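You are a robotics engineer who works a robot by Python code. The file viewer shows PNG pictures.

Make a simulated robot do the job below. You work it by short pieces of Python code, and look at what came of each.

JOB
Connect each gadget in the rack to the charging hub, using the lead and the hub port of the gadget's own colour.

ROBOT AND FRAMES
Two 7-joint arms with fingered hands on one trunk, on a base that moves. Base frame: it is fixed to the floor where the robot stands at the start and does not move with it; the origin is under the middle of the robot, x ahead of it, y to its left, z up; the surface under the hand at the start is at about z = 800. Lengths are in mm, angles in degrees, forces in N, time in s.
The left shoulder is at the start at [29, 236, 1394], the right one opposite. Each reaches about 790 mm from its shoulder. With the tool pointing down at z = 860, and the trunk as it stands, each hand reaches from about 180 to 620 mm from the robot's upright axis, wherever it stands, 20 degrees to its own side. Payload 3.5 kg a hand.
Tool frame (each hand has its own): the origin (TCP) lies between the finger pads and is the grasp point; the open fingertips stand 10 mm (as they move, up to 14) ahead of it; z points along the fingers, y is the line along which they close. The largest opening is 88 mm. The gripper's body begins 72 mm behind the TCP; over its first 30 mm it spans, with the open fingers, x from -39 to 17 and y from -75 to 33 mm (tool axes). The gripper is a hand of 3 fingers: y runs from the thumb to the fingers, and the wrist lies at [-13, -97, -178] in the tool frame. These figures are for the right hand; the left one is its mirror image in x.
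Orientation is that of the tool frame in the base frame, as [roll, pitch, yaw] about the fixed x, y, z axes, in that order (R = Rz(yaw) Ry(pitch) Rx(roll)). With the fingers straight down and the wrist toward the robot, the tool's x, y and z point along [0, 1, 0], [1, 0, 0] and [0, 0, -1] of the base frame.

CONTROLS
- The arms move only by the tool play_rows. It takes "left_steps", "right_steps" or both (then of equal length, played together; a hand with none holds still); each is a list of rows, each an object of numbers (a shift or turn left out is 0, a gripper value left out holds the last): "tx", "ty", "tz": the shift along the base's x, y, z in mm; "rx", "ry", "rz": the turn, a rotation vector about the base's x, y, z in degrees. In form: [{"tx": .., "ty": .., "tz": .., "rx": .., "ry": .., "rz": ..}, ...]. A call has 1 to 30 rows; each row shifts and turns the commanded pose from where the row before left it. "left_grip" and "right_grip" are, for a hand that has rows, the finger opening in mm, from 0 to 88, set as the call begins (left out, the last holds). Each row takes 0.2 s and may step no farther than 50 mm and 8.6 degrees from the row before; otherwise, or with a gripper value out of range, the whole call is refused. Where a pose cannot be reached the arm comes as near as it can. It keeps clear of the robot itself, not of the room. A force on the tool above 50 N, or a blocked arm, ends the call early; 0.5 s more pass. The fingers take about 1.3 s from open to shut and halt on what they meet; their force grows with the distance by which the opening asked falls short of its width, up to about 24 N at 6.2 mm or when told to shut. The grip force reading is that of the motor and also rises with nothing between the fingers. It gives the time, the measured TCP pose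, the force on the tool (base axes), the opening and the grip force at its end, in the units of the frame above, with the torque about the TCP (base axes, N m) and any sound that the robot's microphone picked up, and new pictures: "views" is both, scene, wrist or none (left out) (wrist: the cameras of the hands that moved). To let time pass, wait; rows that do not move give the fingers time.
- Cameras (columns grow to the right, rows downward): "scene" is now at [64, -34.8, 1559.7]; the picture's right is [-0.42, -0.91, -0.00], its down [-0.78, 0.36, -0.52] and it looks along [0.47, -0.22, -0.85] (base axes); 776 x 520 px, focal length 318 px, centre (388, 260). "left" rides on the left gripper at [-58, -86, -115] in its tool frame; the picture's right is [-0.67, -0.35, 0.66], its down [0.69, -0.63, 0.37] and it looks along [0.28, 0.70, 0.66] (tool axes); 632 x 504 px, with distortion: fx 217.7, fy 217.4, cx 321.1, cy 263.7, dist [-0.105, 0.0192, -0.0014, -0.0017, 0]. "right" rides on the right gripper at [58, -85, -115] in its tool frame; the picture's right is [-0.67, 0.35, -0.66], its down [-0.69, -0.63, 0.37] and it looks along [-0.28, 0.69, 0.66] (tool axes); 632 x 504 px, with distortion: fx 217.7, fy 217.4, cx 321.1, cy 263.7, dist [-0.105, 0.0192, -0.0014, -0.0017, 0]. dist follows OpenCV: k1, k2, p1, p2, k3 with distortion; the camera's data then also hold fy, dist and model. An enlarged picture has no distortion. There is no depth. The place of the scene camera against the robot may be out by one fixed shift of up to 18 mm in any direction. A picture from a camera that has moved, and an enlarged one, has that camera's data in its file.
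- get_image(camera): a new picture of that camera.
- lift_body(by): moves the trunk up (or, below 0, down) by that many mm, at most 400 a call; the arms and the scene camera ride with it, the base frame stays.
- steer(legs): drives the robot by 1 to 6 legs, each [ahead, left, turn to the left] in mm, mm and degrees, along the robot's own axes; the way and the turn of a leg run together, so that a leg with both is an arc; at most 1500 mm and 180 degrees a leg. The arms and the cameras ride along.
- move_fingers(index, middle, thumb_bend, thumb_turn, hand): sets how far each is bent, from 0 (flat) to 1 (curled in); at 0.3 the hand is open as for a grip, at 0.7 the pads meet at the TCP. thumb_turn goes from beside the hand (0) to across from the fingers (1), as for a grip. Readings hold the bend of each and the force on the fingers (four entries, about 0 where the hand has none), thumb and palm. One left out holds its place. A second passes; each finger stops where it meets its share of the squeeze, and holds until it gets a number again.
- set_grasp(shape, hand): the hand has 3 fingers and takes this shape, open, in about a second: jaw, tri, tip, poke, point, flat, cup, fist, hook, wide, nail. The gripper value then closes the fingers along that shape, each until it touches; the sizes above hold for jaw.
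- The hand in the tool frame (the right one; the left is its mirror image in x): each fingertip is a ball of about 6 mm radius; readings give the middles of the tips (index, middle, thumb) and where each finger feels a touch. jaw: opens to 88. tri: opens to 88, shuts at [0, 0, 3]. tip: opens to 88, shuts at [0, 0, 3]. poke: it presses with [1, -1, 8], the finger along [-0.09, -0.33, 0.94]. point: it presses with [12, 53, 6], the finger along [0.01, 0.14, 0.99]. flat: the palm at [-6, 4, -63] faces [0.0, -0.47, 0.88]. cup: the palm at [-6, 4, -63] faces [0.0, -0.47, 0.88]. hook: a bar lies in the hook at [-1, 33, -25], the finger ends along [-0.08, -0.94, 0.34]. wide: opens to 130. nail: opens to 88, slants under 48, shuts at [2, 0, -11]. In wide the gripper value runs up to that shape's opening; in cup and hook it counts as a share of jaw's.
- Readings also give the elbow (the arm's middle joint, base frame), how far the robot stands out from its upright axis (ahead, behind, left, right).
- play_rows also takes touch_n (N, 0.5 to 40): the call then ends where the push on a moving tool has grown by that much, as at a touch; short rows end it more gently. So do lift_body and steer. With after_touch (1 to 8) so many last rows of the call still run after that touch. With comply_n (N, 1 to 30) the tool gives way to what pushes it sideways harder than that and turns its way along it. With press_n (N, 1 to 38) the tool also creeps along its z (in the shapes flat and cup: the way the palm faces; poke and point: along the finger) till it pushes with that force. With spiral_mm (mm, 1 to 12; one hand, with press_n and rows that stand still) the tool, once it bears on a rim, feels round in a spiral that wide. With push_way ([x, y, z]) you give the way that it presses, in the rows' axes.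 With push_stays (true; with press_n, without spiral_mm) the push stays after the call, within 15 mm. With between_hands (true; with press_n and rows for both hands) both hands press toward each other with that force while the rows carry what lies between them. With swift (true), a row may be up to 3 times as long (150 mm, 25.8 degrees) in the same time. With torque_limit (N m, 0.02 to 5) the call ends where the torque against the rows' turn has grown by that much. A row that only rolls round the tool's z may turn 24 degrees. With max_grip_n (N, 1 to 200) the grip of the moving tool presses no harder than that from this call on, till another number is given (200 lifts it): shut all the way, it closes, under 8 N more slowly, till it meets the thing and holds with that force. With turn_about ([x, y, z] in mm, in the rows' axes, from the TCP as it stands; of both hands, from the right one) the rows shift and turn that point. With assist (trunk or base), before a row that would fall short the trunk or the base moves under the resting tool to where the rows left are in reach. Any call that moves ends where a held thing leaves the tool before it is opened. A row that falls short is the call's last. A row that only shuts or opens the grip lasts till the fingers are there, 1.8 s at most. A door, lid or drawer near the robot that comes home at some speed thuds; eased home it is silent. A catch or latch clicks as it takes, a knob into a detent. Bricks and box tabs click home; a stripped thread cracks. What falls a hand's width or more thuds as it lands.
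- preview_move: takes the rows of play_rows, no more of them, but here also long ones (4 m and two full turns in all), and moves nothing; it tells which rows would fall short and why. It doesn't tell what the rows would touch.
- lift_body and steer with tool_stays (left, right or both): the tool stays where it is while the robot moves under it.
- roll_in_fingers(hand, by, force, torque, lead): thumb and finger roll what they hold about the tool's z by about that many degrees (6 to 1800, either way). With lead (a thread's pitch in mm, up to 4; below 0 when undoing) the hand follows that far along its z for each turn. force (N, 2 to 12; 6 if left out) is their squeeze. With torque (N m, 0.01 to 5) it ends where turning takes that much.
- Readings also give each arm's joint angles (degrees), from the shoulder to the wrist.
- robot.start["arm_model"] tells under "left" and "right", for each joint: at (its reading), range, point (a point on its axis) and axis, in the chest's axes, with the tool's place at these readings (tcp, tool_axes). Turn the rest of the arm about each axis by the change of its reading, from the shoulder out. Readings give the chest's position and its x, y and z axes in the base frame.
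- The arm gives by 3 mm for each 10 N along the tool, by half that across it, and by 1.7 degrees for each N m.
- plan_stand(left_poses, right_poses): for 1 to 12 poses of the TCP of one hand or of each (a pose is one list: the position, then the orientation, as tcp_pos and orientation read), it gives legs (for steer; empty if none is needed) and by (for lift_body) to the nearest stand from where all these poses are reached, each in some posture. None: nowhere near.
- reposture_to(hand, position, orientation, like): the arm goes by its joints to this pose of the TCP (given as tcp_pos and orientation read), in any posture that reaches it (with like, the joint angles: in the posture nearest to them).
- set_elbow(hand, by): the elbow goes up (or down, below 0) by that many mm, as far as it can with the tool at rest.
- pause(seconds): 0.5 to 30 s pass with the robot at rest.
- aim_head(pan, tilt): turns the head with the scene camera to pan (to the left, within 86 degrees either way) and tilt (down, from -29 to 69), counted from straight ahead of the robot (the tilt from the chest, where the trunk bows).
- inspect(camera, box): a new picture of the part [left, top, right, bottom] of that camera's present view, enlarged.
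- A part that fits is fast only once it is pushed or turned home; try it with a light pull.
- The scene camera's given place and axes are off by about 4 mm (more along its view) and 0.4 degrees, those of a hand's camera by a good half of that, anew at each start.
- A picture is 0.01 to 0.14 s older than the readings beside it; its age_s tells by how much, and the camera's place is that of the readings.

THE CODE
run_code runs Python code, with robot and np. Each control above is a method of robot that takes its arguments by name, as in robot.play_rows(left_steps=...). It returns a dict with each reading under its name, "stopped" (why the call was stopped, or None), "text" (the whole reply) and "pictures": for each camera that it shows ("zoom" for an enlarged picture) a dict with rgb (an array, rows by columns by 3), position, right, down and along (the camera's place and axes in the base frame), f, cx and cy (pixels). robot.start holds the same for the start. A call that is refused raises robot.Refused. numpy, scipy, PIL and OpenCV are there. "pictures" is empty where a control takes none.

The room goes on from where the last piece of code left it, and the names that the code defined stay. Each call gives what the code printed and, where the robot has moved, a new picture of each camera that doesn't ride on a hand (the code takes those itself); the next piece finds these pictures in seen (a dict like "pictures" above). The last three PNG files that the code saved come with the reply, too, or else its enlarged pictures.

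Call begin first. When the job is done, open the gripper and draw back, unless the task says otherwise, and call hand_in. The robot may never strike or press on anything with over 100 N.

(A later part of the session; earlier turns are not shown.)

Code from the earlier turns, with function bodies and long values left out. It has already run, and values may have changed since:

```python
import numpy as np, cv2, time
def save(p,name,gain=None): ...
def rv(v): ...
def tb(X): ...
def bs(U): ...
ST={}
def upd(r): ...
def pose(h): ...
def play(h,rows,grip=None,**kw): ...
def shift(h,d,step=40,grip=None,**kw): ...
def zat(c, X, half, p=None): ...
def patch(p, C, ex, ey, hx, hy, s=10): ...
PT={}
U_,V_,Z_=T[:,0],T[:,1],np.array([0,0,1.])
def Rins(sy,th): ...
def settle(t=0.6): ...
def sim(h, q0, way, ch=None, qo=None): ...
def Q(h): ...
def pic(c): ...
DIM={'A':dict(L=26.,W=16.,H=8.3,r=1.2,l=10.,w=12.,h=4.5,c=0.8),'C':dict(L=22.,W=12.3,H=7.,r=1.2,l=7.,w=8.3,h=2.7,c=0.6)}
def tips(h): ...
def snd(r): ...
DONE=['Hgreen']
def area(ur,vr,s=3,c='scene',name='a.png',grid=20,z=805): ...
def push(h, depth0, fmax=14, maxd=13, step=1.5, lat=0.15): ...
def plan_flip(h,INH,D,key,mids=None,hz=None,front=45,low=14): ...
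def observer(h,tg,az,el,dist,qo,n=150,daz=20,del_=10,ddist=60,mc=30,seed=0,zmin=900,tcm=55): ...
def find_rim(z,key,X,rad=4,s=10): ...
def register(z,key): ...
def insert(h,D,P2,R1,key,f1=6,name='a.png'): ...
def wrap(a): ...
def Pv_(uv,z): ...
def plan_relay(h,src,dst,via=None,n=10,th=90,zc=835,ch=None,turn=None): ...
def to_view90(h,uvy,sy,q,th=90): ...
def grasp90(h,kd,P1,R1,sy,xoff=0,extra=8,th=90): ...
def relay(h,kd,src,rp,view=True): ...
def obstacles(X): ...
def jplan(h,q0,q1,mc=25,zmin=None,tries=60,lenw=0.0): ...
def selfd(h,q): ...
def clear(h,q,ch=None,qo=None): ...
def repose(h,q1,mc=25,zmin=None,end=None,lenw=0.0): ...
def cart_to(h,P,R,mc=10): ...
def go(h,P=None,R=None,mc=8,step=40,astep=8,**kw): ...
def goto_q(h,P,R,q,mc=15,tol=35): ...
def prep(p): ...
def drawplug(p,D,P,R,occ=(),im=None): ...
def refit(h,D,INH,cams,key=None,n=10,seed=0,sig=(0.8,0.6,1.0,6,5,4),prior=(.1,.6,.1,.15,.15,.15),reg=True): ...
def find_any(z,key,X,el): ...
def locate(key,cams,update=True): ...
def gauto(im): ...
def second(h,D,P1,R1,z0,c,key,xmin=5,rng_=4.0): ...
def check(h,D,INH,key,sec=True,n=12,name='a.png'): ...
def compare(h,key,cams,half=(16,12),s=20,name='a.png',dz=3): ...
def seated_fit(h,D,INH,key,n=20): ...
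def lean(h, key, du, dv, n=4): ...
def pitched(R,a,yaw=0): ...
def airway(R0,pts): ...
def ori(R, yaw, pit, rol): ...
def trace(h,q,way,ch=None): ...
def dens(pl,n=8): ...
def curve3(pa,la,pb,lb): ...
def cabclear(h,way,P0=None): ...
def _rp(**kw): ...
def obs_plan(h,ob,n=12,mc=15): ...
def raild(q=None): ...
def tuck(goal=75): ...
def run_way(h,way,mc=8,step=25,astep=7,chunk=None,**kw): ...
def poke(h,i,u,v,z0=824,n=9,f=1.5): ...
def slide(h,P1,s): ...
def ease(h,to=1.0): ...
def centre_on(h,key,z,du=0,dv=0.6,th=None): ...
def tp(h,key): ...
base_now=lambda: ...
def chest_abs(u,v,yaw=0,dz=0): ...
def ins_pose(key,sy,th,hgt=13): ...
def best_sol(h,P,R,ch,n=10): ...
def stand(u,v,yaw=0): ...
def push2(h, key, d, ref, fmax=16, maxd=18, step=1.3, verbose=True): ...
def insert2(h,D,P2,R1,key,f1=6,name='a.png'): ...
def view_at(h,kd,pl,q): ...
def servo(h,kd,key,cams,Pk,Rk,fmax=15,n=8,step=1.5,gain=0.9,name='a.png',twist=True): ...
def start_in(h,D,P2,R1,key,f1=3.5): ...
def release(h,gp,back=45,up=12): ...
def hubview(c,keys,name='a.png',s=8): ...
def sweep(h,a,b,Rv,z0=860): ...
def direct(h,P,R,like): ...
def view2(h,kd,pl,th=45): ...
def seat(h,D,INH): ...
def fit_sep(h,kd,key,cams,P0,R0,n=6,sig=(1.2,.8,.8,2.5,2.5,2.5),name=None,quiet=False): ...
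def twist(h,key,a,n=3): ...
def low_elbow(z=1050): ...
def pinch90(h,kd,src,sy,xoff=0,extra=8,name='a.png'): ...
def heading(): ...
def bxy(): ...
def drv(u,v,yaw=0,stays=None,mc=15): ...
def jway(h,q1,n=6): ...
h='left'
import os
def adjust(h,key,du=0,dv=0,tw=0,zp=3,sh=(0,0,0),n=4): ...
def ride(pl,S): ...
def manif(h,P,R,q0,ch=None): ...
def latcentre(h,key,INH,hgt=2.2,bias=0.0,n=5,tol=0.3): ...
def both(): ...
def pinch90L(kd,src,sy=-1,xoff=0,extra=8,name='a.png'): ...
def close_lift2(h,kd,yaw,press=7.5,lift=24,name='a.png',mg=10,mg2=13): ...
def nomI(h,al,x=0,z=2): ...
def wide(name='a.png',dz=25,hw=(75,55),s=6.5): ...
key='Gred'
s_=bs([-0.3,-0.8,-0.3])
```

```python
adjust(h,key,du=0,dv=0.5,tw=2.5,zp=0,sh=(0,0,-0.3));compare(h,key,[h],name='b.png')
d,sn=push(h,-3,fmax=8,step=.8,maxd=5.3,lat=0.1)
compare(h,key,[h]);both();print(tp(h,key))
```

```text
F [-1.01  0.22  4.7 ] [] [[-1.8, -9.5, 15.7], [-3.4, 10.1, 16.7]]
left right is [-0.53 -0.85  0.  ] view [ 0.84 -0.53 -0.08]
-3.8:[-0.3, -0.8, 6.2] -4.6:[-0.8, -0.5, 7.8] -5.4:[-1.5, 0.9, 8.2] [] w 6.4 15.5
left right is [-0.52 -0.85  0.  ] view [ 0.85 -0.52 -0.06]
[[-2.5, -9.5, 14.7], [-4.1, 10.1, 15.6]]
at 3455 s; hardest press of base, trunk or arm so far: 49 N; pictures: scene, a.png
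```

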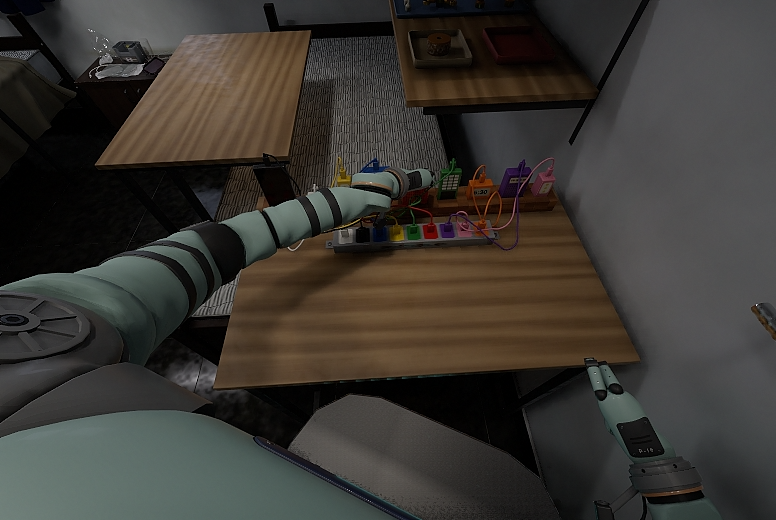

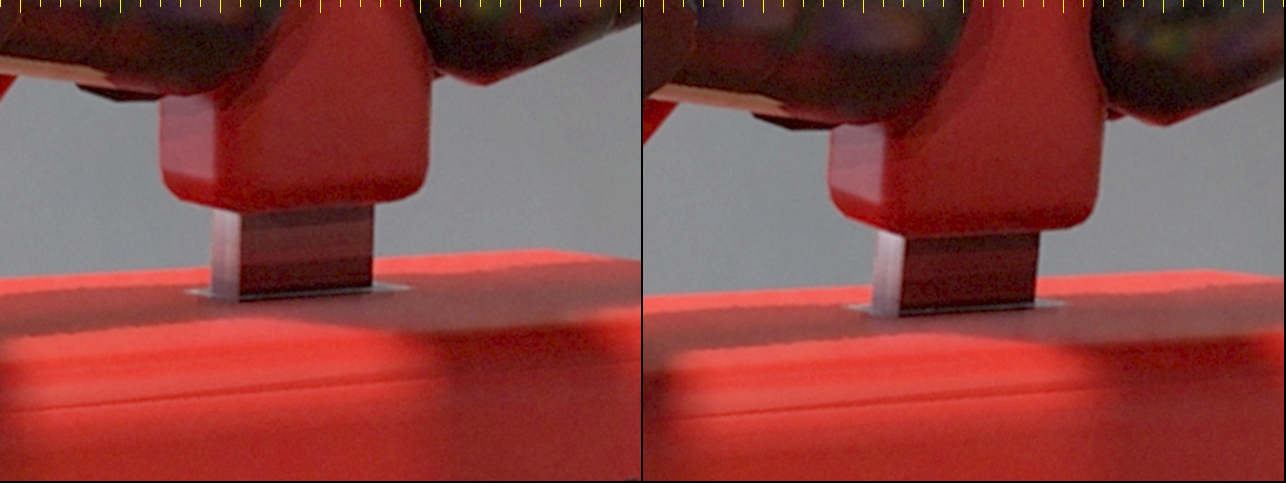

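```python
play(h,[{}]*2,max_grip_n=19);adjust(h,key,du=4,dv=0.3,tw=0,zp=0,sh=(0.3,0,-0.3),n=5);compare(h,key,[h],name='b.png')
d,sn=push(h,-5,fmax=10,step=.8,maxd=7.3,lat=0)
compare(h,key,[h]);both();print(tp(h,key))
```

```text
F [-1.79 -0.12  8.95] [] [[-1.1, -9.5, 13.3], [-2.6, 10.0, 14.3]]
left right is [-0.54 -0.84  0.  ] view [ 0.84 -0.53 -0.12]
-5.8:[-1.0, -0.6, 10.0] -6.6:[-0.7, 0.3, 11.1] [] w 5.8 18.9
left right is [-0.53 -0.85  0.  ] view [ 0.84 -0.53 -0.12]
[[-1.3, -9.7, 12.8], [-2.8, 9.9, 13.9]]
at 3459 s; hardest press of base, trunk or arm so far: 49 N; pictures: scene, a.png
```

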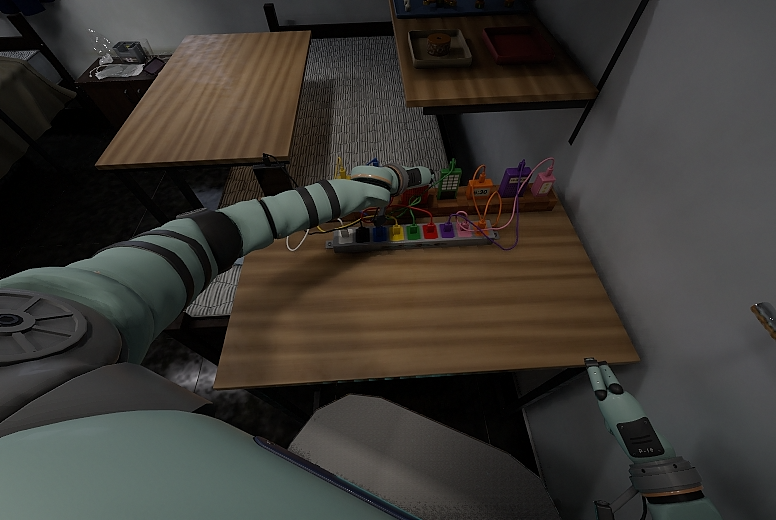

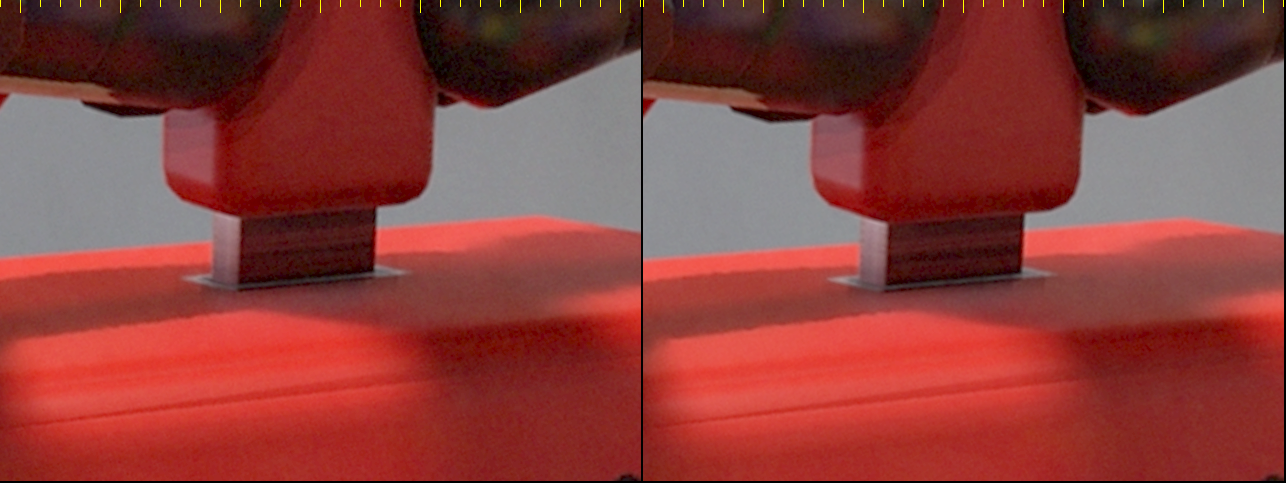

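```python
r=adjust(h,key,du=2.8,dv=0,tw=0,zp=0,sh=(0.2,0,-0.4),n=4);sn=any('snap' in s for s in snd(r));compare(h,key,[h],name='b.png')
if not sn: d,sn=push(h,-6,fmax=13,step=.8,maxd=8.3,lat=0)
compare(h,key,[h]);both();print(tp(h,key))
```

```text
F [-1.68  0.15  9.83] [] [[0.2, -9.5, 13.1], [-1.3, 10.1, 14.2]]
left right is [-0.54 -0.84  0.  ] view [ 0.83 -0.53 -0.15]
-6.8:[-1.6, 0.4, 9.6] -7.6:[-1.6, -0.2, 7.4] ['heard: snap'] w 5.9 19.2
left right is [-0.53 -0.84  0.  ] view [ 0.84 -0.53 -0.13]
[[0.3, -9.1, 11.2], [-1.3, 10.4, 12.3]]
at 3462 s; hardest press of base, trunk or arm so far: 49 N; pictures: scene, a.png
```

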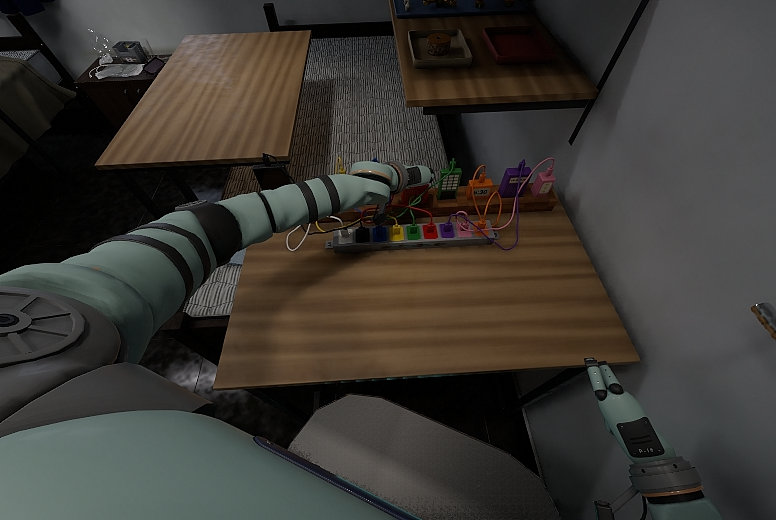

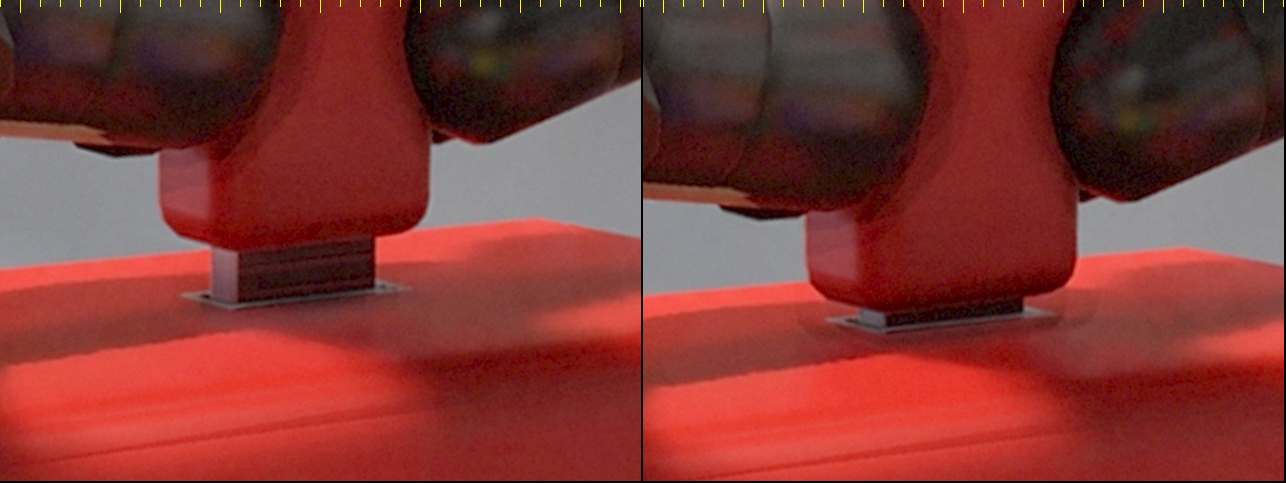

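```python
for i in range(4):
    s_=bs([-0.1,0,-0.45]);r=play(h,[dict(tx=s_[0],ty=s_[1],tz=s_[2])]*2+[{}]*2);F=tb(r[h+'_mean force']);print(F.round(1),snd(r))
    if F[2]>10.5: break
compare(h,key,[h]);print(tp(h,key))
```

```text
[-1.8 -0.   7.9] []
[-0.  -0.9  9.6] []
[ 0.8 -0.8 10.7] []
left right is [-0.53 -0.85  0.  ] view [ 0.84 -0.52 -0.13]
[[0.4, -9.3, 10.8], [-1.2, 10.3, 11.9]]
at 3465 s; hardest press of base, trunk or arm so far: 49 N; pictures: scene, a.png
```

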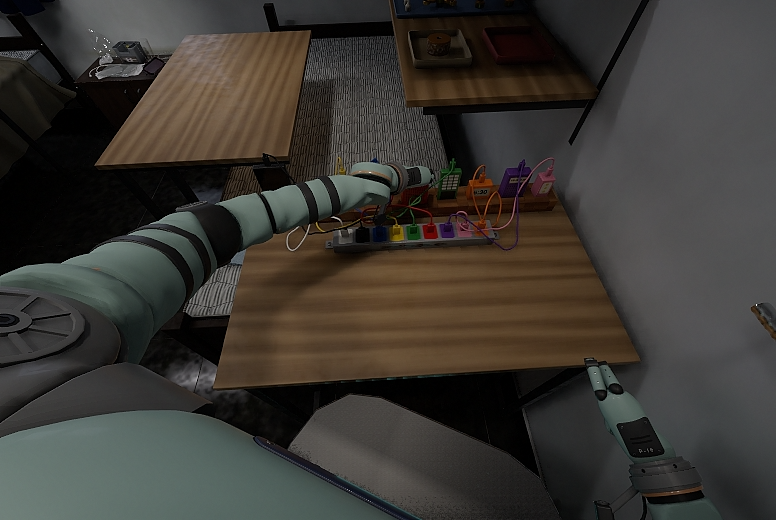

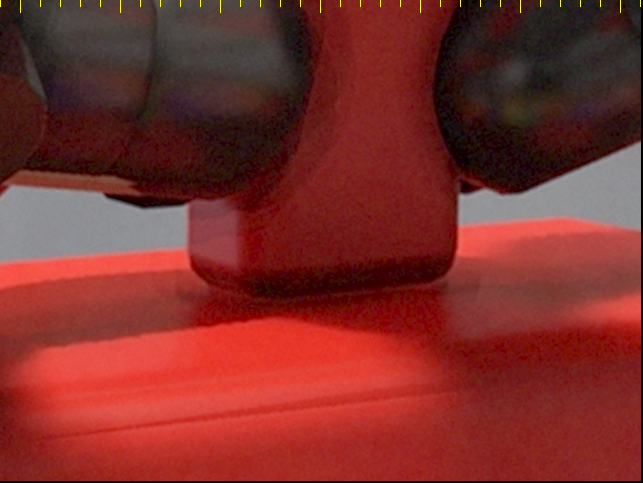

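```python
ease(h,4.5);play(h,[{}]*3,grip=18);print('open F',tb(ST[h+'_mean force']),ST[h+'_finger forces'])
Ph,Rh=pose(h);shift(h,[0,0,3],step=2);r=shift(h,-Rh[:,2]*42+[0,0,5],step=7,touch_n=3);settle(.5);print(snd(r),r['stopped'])
DONE.append(key);compare(h,key,[h],half=(24,18),s=13,name='b.png',dz=8)
p=pic(h);save(cv2.resize(gauto(p['rgb']),None,fx=1.6,fy=1.6,interpolation=cv2.INTER_CUBIC),'a.png')
```

```text
eased 4.5
open F [-0.28 -0.06  0.67] [0.0, 0.4, 0.1, 0.1, 0.1, 0.1]
[] None
left right is [-0.45 -0.89  0.  ] view [ 0.86 -0.44 -0.26]
at 3474 s; hardest press of base, trunk or arm so far: 49 N; pictures: scene, b.png, a.png
```

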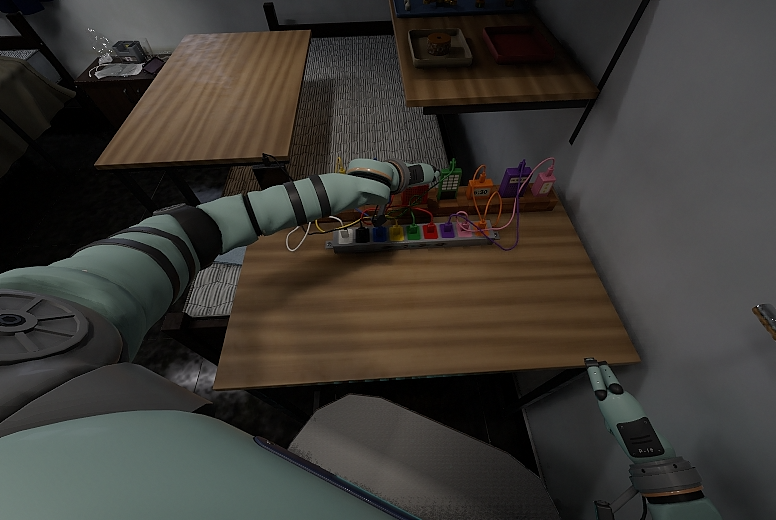

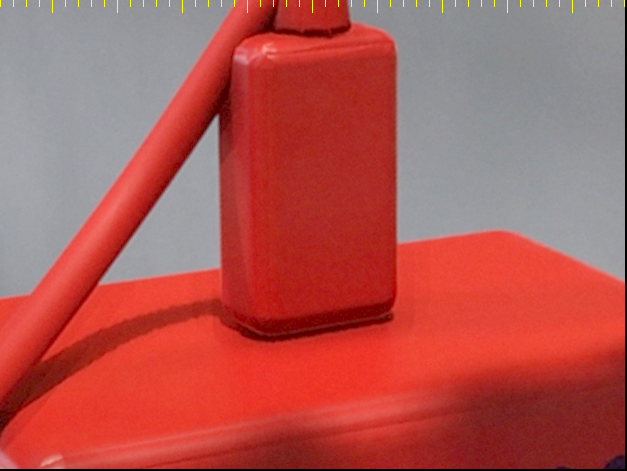

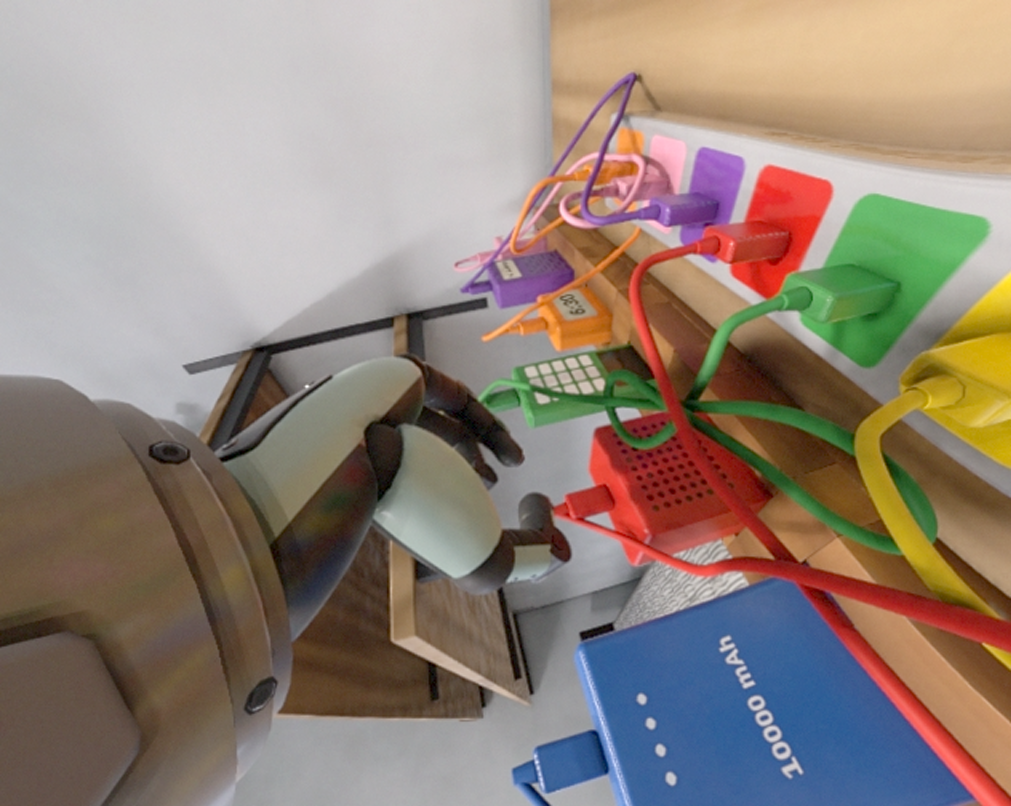

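```python
r=shift(h,bs([-10,0,55]),step=9,touch_n=3);r=shift(h,bs([-70,0,15]),step=14,touch_n=3);settle(.5);print(r['stopped'],snd(r),tb(pose(h)[0]))
print({k:tb(v).round().tolist() for k,v in PT.items() if k[0]=='G'})
def gview(c,keys,name='a.png',s=8,dz=10):
    ims=[]
    for k in keys:
        X=PT[k]+[0,0,dz];z=zat(c,X,53 if c!='scene' else 40);v=X-z['position'];v/=np.linalg.norm(v);ex=np.cross(v,Z_);ex/=np.linalg.norm(ex)
        ims.append(gauto(patch(z,X,ex,np.cross(v,ex),14,21,s)))
    save(np.hstack(ims),name)
zz=area((600,1000),(-440,340),s=1.5)
```

```text
None [] [ 657.96  -77.37 1004.8 ]
{'Gblack': [761.0, 247.0, 962.0], 'Gwhite': [761.0, 158.0, 869.0], 'Gyellow': [762.0, 89.0, 916.0], 'Gblue': [762.0, 12.0, 936.0], 'Gred': [761.0, -80.0, 896.0], 'Ggreen': [762.0, -163.0, 923.0], 'Gorange': [762.0, -242.0, 881.0], 'Gpurple': [762.0, -327.0, 911.0], 'Gpink': [762.0, -401.0, 891.0]}
at 3481 s; hardest press of base, trunk or arm so far: 49 N; pictures: scene, a.png
```

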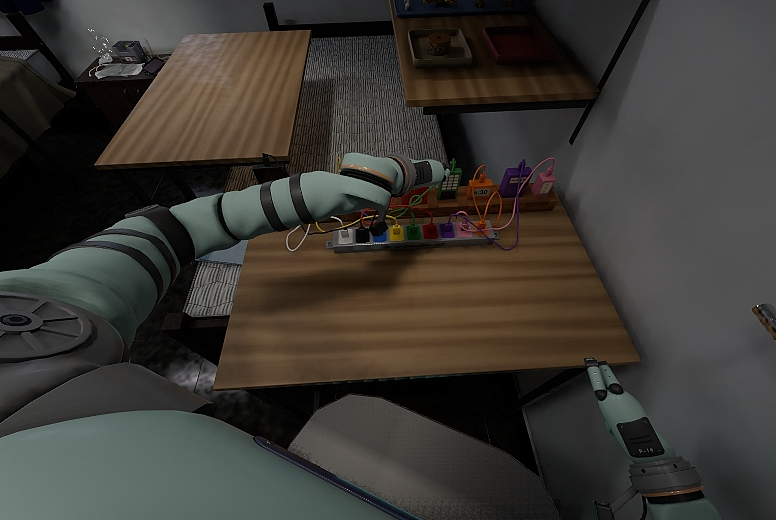

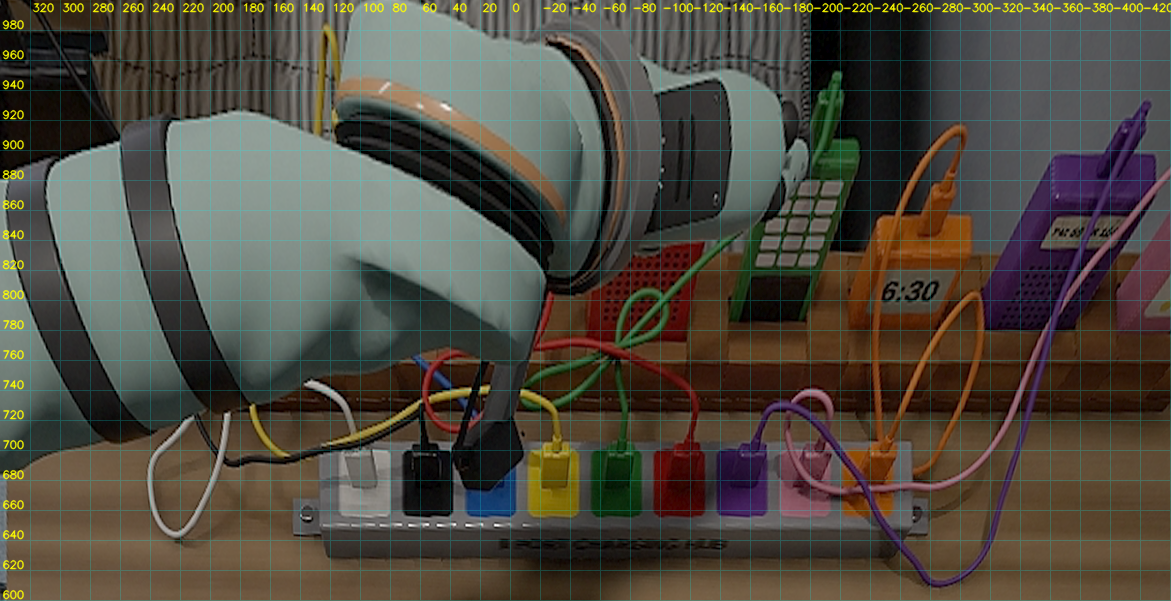

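```python
Ri=Rins(-1,58)
go(h,bs([610,-90,975]),Ri,step=20);settle(.5);gview(h,['Gblue','Gred','Ggreen','Gorange'],name='b.png')
q=trace(h,Q(h),[(bs([615,-260,960]),Ri)]);go(h,bs([615,-260,960]),Ri,step=25);settle(.5);gview(h,['Ggreen','Gorange','Gpurple','Gpink'],name='a.png')
cv2.imwrite('a.png',np.vstack([cv2.imread('b.png'),cv2.imread('a.png')]));os.remove('b.png')
```

```text
[ 615. -260.  960.] True (36, 'cam-forearm') 34 [ 53.  14. -56.  79.  11. -64.  13.]
at 3485 s; hardest press of base, trunk or arm so far: 49 N; pictures: scene, a.png
```

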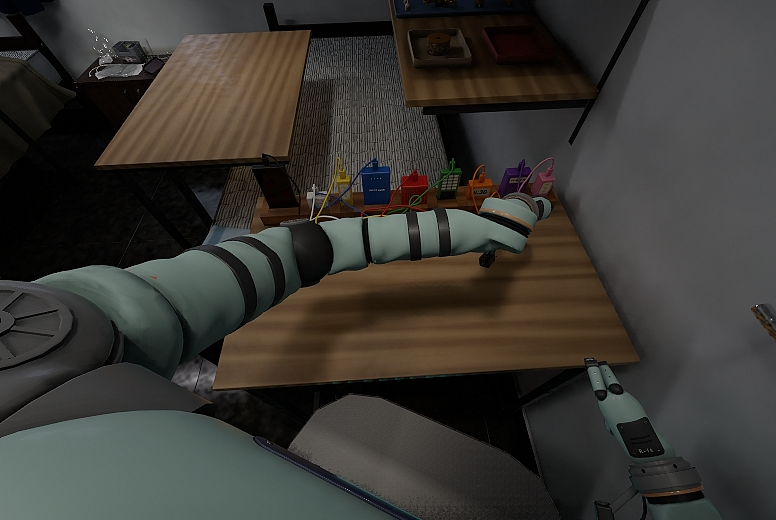

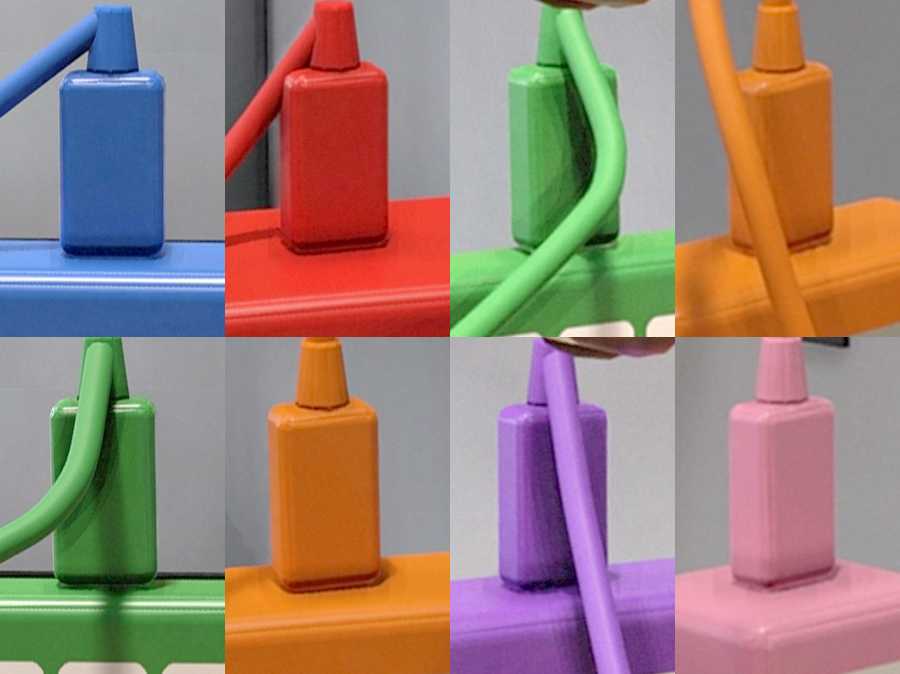

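```python
go(h,bs([630,-200,945]),Ri,step=25);settle(.5);compare(h,'Ggreen',[h],half=(16,12),s=18,name='b.png',dz=4)
Rl=rv(Z_*12)@Ri
q=trace(h,Q(h),[(bs([610,-100,975]),Ri),(bs([620,90,985]),Rl)])
run_way(h,[(bs([610,-100,975]),Ri),(bs([620,90,985]),Rl)],step=25);settle(.5);gview(h,['Gblack','Gwhite','Gyellow','Gblue'],name='a.png',s=9)
```

```text
left right is [-0.18 -0.98  0.  ] view [ 0.98 -0.18 -0.12]
[ 610. -100.  975.] True (36, 'cam-forearm') 31 [ 37.  39. -51. 113.  17. -69.  11.]
[620.  90. 985.] True (36, 'cam-forearm') 13 [ 15.  66. -36. 131.  15. -65.  21.]
at 3491 s; hardest press of base, trunk or arm so far: 49 N; pictures: scene, b.png, a.png
```

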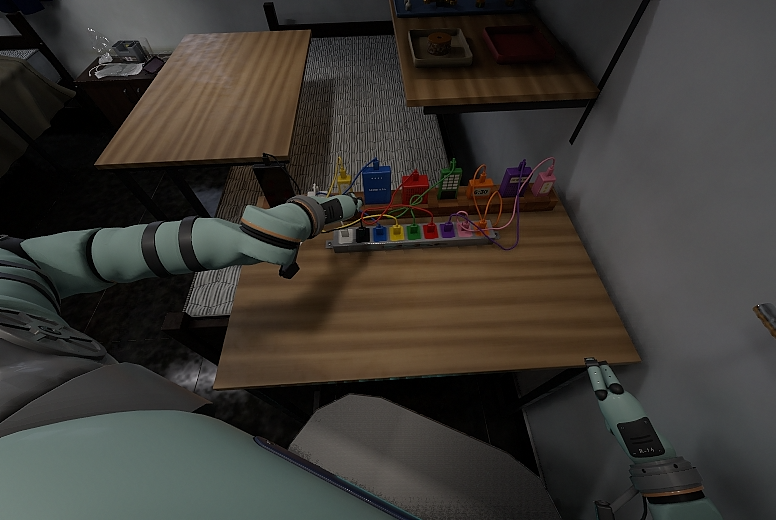

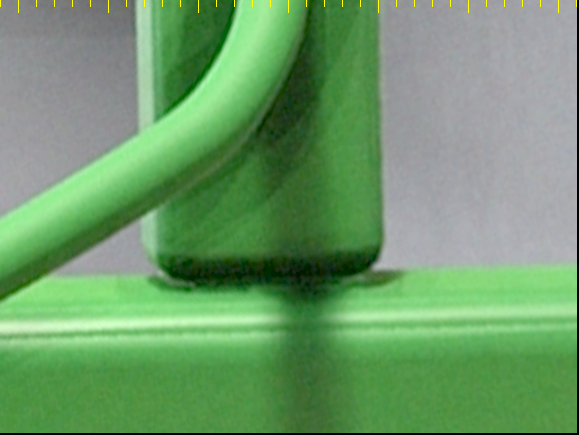

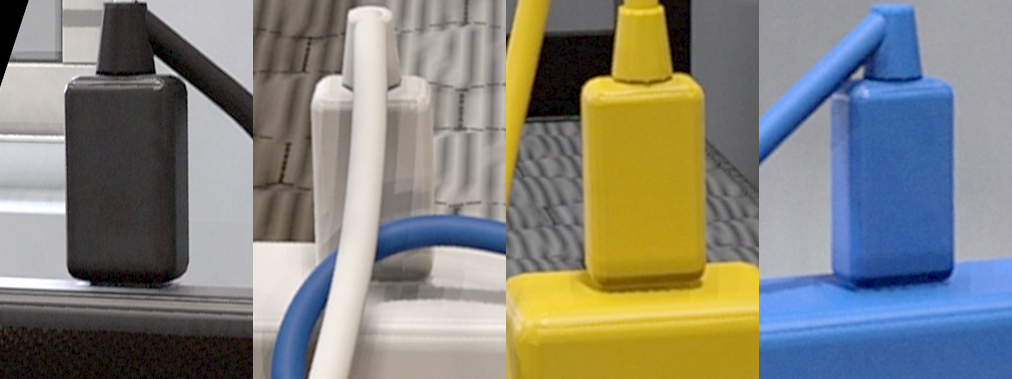

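```python
Rh_=Rins(-1,56)
q=trace(h,Q(h),[(bs([590,20,940]),Rh_),(bs([600,-10,872]),Rh_),(bs([600,-130,872]),Rh_),(bs([590,-235,880]),Rh_)])
run_way(h,[(bs([590,20,940]),Rh_),(bs([600,-10,872]),Rh_)],step=20,mc=5);settle(.5);hubview(h,['Hwhite','Hblack','Hblue','Hyellow','Hgreen'],name='b.png',s=8)
run_way(h,[(bs([600,-130,872]),Rh_),(bs([590,-235,880]),Rh_)],step=20,mc=5);settle(.5);hubview(h,['Hgreen','Hred','Hpurple','Hpink','Horange'],name='a.png',s=8)
cv2.imwrite('a.png',np.vstack([cv2.imread('b.png'),cv2.imread('a.png')]));os.remove('b.png')
```

```text
[590.  20. 940.] True (44, 'cam-forearm') 13 [ 21.  58. -47. 126.  10. -56.  14.]
[600. -10. 872.] True (63, 'cam-table') 26 [ 21.  47. -51. 111.  -2. -49.  14.]
[ 600. -130.  872.] True (44, 'cam-forearm') 36 [ 32.  28. -55.  95.   0. -56.  12.]
[ 590. -235.  880.] True (43, 'cam-forearm') 34 [ 43.  11. -56.  76.  -1. -57.  13.]
at 3498 s; hardest press of base, trunk or arm so far: 49 N; pictures: scene, a.png
```

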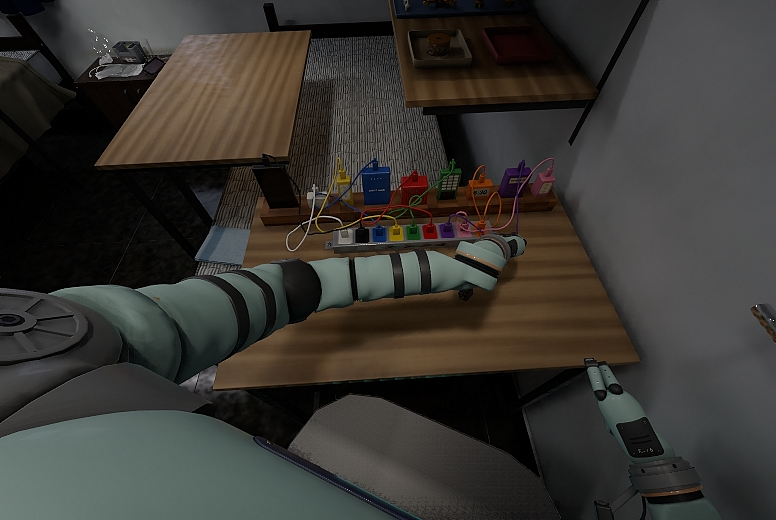

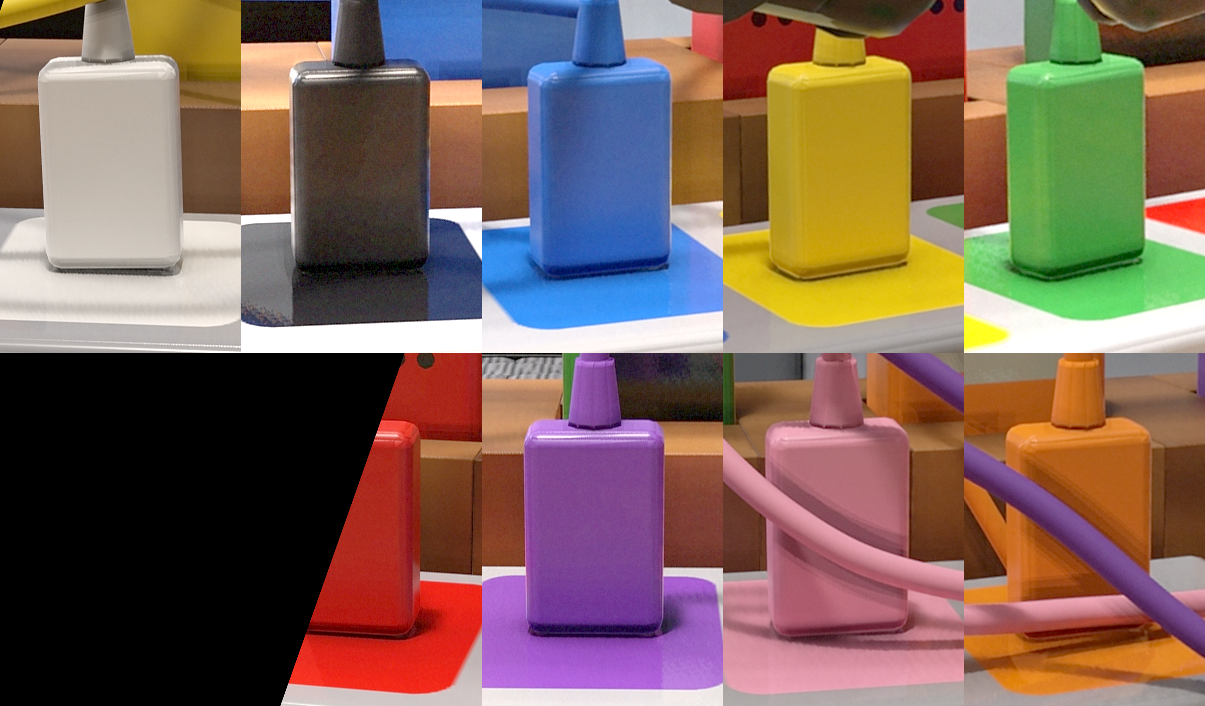

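```python
R2=Rins(-1,62)
w=[(bs([595,-130,875]),Rh_),(bs([600,25,865]),R2)];q=trace(h,Q(h),w);run_way(h,w,step=22,mc=5);settle(.5)
compare(h,'Hwhite',[h],half=(15,9),s=20,name='b.png',dz=4);compare(h,'Hblack',[h],half=(15,9),s=20,dz=4);both()
```

```text
[ 595. -130.  875.] True (43, 'cam-forearm') 41 [ 32.  29. -55.  97.   1. -57.  12.]
[600.  25. 865.] True (41, 'cam-table') 33 [ 14.  50. -49. 111. -17. -43.  19.]
left right is [-0.08 -1.    0.  ] view [ 0.98 -0.08 -0.18]
left right is [-0.29 -0.96  0.  ] view [ 0.94 -0.28 -0.17]
at 3502 s; hardest press of base, trunk or arm so far: 49 N; pictures: scene, a.png
```

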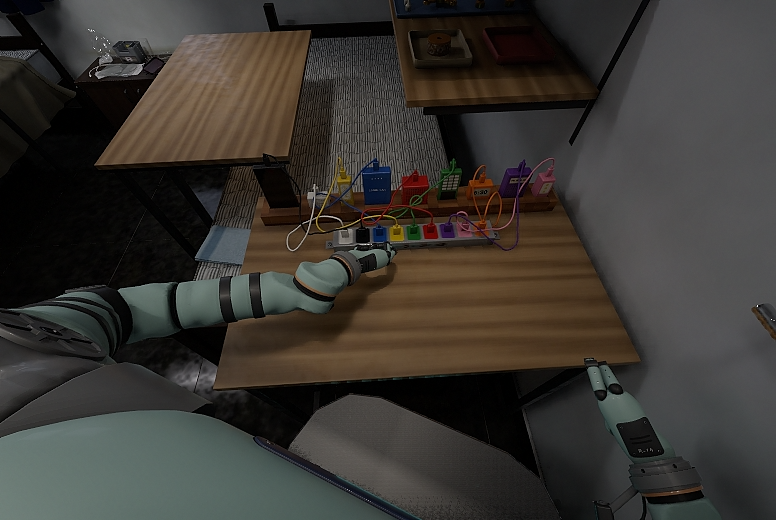

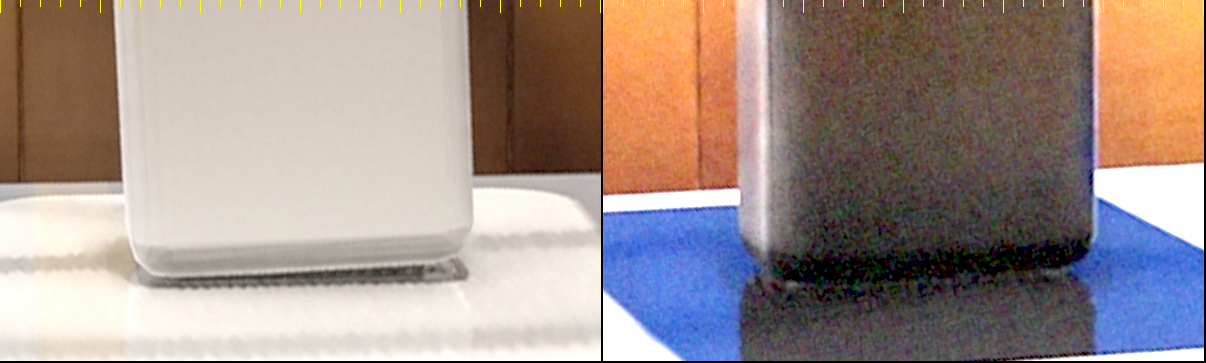

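```python
key='Hwhite';kd='A';D=DIM[kd];R2=Rins(-1,54)
go(h,bs([595,92,895]),R2,step=20,mc=5);upd(robot.set_grasp(shape='tip',hand=h));play(h,[{}]*6,grip=21,max_grip_n=8)
Ph,Rh=pose(h);m=tips(h)[[0,2]].mean(0);tg=PT[key]+bs([-1.5,0.6,16]);print(Q(h),sim(h,Q(h),[(Ph+tg-m,Rh)]))
r=shift(h,tg-m-Rh[:,2]*16,step=8,touch_n=3);settle(.5);print(r['stopped'],tp(h,key));compare(h,key,[h],half=(34,24),s=10,dz=18)
```

```text
[ 10.8  66.8 -45.3 121.5  -3.4 -39.7  20.4] (array([ 15.89,  60.6 , -47.34, 103.37,  -9.05, -26.48,  18.03]), True, (32.63297460644296, 'knuckle-plugHblack'), np.float64(31.260341542354553))
None [[-14.7, -13.7, 24.2], [-15.3, 19.5, 24.5]]
left right is [-0.5  -0.87  0.  ] view [ 0.85 -0.49 -0.18]
at 3511 s; hardest press of base, trunk or arm so far: 49 N; pictures: scene, a.png
```

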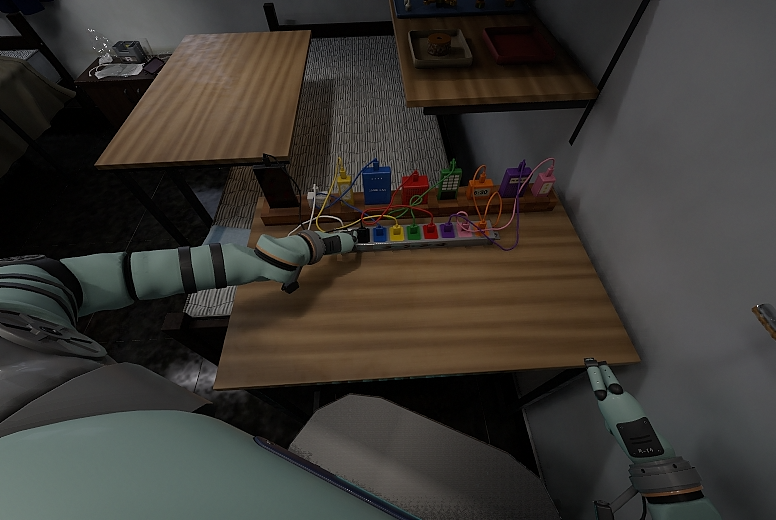

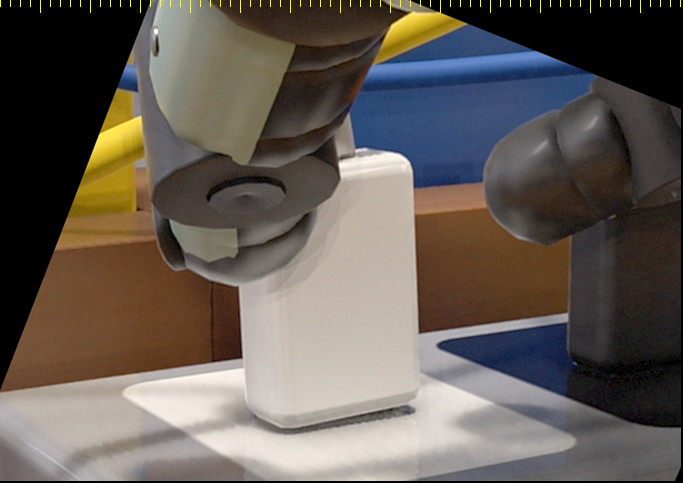

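```python
m=tips(h)[[0,2]].mean(0);tg=PT[key]+bs([-1.5,1.3,16.5]);r=shift(h,tg-m,step=3,touch_n=2);print(r['stopped'],tp(h,key),ST[h+'_finger forces'])
compare(h,key,[h],half=(20,15),s=16,dz=9,name='b.png')
r=play(h,[{}]*5,grip=0,max_grip_n=8);print(tp(h,key),r[h+'_finger forces'],tb(r[h+'_mean force']),snd(r))
compare(h,key,[h],half=(20,15),s=16,dz=9);both()
```

```text
None [[-0.3, -16.0, 16.7], [-0.9, 17.2, 16.9]] [0.0, 0.0, 0.0, 0.0, 0.0, 0.0]
left right is [-0.52 -0.85  0.  ] view [ 0.83 -0.51 -0.2 ]
[[-0.9, -11.9, 15.7], [-2.0, 13.1, 17.3]] [8.6, 0.1, 0.1, 0.0, 8.2, 0.1] [ 0.26 -0.25  0.2 ] []
left right is [-0.53 -0.85  0.  ] view [ 0.83 -0.51 -0.2 ]
at 3514 s; hardest press of base, trunk or arm so far: 49 N; pictures: scene, a.png
```

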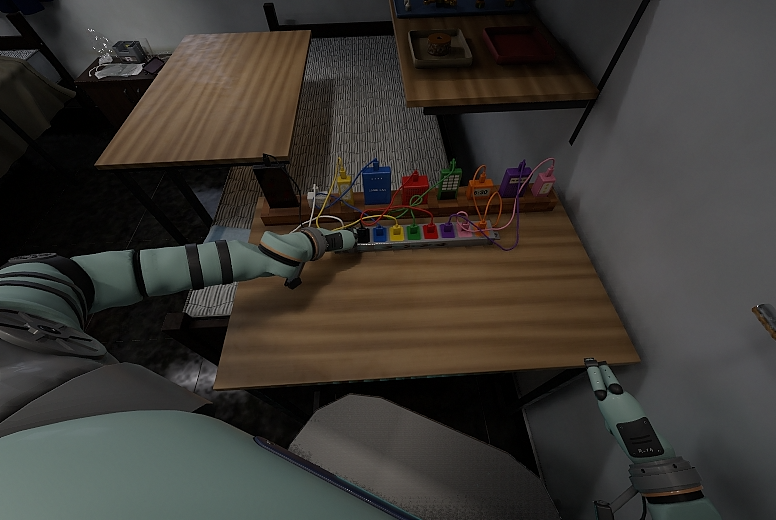

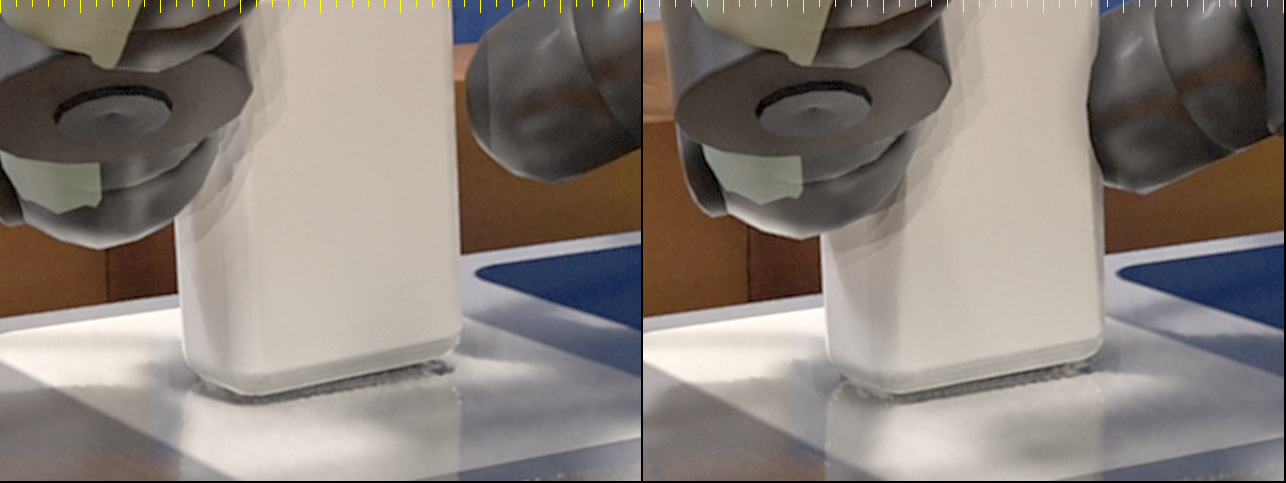

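```python
import inspect
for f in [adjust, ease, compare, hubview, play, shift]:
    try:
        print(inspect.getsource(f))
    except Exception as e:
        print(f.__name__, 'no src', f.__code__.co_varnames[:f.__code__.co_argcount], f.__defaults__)
print(h,key, pose(h))
```

```text
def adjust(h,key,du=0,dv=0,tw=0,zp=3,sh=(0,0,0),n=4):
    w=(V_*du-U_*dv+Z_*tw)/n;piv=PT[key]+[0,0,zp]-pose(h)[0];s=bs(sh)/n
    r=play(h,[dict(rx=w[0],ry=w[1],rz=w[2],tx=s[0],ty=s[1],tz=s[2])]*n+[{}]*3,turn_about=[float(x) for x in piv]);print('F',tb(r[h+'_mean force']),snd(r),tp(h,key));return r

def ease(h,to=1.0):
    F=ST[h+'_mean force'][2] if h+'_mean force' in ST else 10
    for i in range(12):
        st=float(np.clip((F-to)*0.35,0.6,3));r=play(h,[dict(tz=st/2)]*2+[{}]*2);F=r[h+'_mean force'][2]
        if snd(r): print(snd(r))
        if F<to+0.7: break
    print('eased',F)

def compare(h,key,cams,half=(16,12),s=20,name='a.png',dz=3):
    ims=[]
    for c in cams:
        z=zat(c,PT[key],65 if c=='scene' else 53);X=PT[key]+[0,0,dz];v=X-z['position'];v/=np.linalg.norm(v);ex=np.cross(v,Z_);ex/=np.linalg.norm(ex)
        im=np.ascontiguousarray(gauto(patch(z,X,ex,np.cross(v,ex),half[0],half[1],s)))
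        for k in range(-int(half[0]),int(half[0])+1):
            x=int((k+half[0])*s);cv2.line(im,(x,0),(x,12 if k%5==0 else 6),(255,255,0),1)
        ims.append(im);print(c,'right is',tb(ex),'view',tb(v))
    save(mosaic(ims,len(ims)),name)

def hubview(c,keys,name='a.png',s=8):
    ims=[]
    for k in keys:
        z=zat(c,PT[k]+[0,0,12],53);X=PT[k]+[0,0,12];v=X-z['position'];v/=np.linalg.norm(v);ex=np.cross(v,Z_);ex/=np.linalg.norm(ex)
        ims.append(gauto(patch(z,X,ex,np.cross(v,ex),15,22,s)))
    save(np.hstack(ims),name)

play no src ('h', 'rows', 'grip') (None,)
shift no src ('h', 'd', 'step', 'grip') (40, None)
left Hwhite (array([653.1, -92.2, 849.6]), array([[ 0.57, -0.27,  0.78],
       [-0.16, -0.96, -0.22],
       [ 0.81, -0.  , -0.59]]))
at 3514 s; hardest press of base, trunk or arm so far: 49 N; pictures: none, as the robot has not moved
```

```python
play(h,[{}]*2,max_grip_n=18)
r=adjust(h,key,du=0,dv=-0.8,zp=0,sh=(0,0,-2.2),n=5)
for i in range(6):
    F=r[h+'_mean force'][2]
    if F>9.5: break
    r=play(h,[dict(tz=-0.45)]*2+[{}]*2);print(tb(r[h+'_mean force']),snd(r),tp(h,key))
compare(h,key,[h],half=(20,15),s=16,dz=9)
```

```text
F [-0.38 -0.52  3.82] [] [[-0.8, -11.0, 15.7], [-2.3, 11.7, 17.5]]
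[-0.67 -0.58  4.09] [] [[-1.4, -10.4, 15.2], [-2.9, 12.4, 17.0]]
[-0.49 -0.32  5.91] [] [[-1.8, -10.6, 14.7], [-3.7, 13.0, 16.6]]
[-0.48  0.29  8.56] [] [[-3.0, -13.1, 14.0], [-3.2, 10.8, 16.0]]
[-0.3  -0.52 10.65] [] [[-4.2, -11.8, 12.8], [-4.4, 12.1, 14.8]]
left right is [-0.52 -0.85  0.  ] view [ 0.84 -0.51 -0.19]
at 3520 s; hardest press of base, trunk or arm so far: 49 N; pictures: scene, a.png
```

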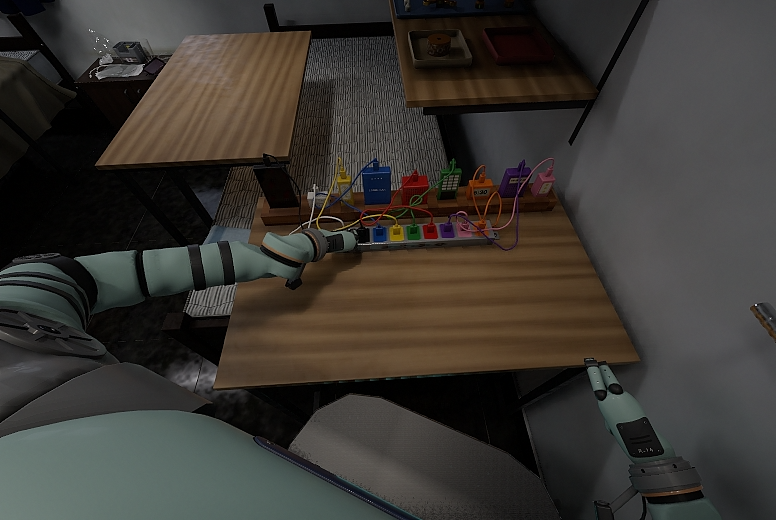

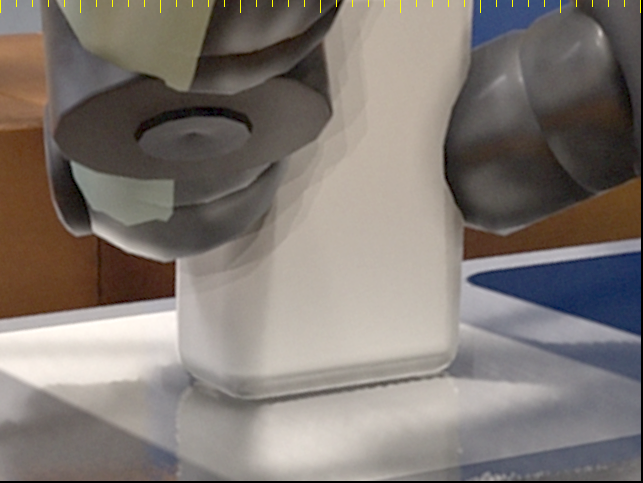

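```python
ease(h,4.5)
r=play(h,[{}]*3,grip=20.5);print(tb(r[h+'_mean force']),snd(r),tp(h,key))
compare(h,key,[h],half=(20,15),s=16,dz=9,name='b.png')
```

```text
eased 5.01
[-0.03 -0.32  0.37] [] [[0.1, -16.9, 15.0], [-0.4, 16.9, 16.5]]
left right is [-0.53 -0.85  0.  ] view [ 0.83 -0.52 -0.2 ]
at 3525 s; hardest press of base, trunk or arm so far: 49 N; pictures: scene, b.png
```

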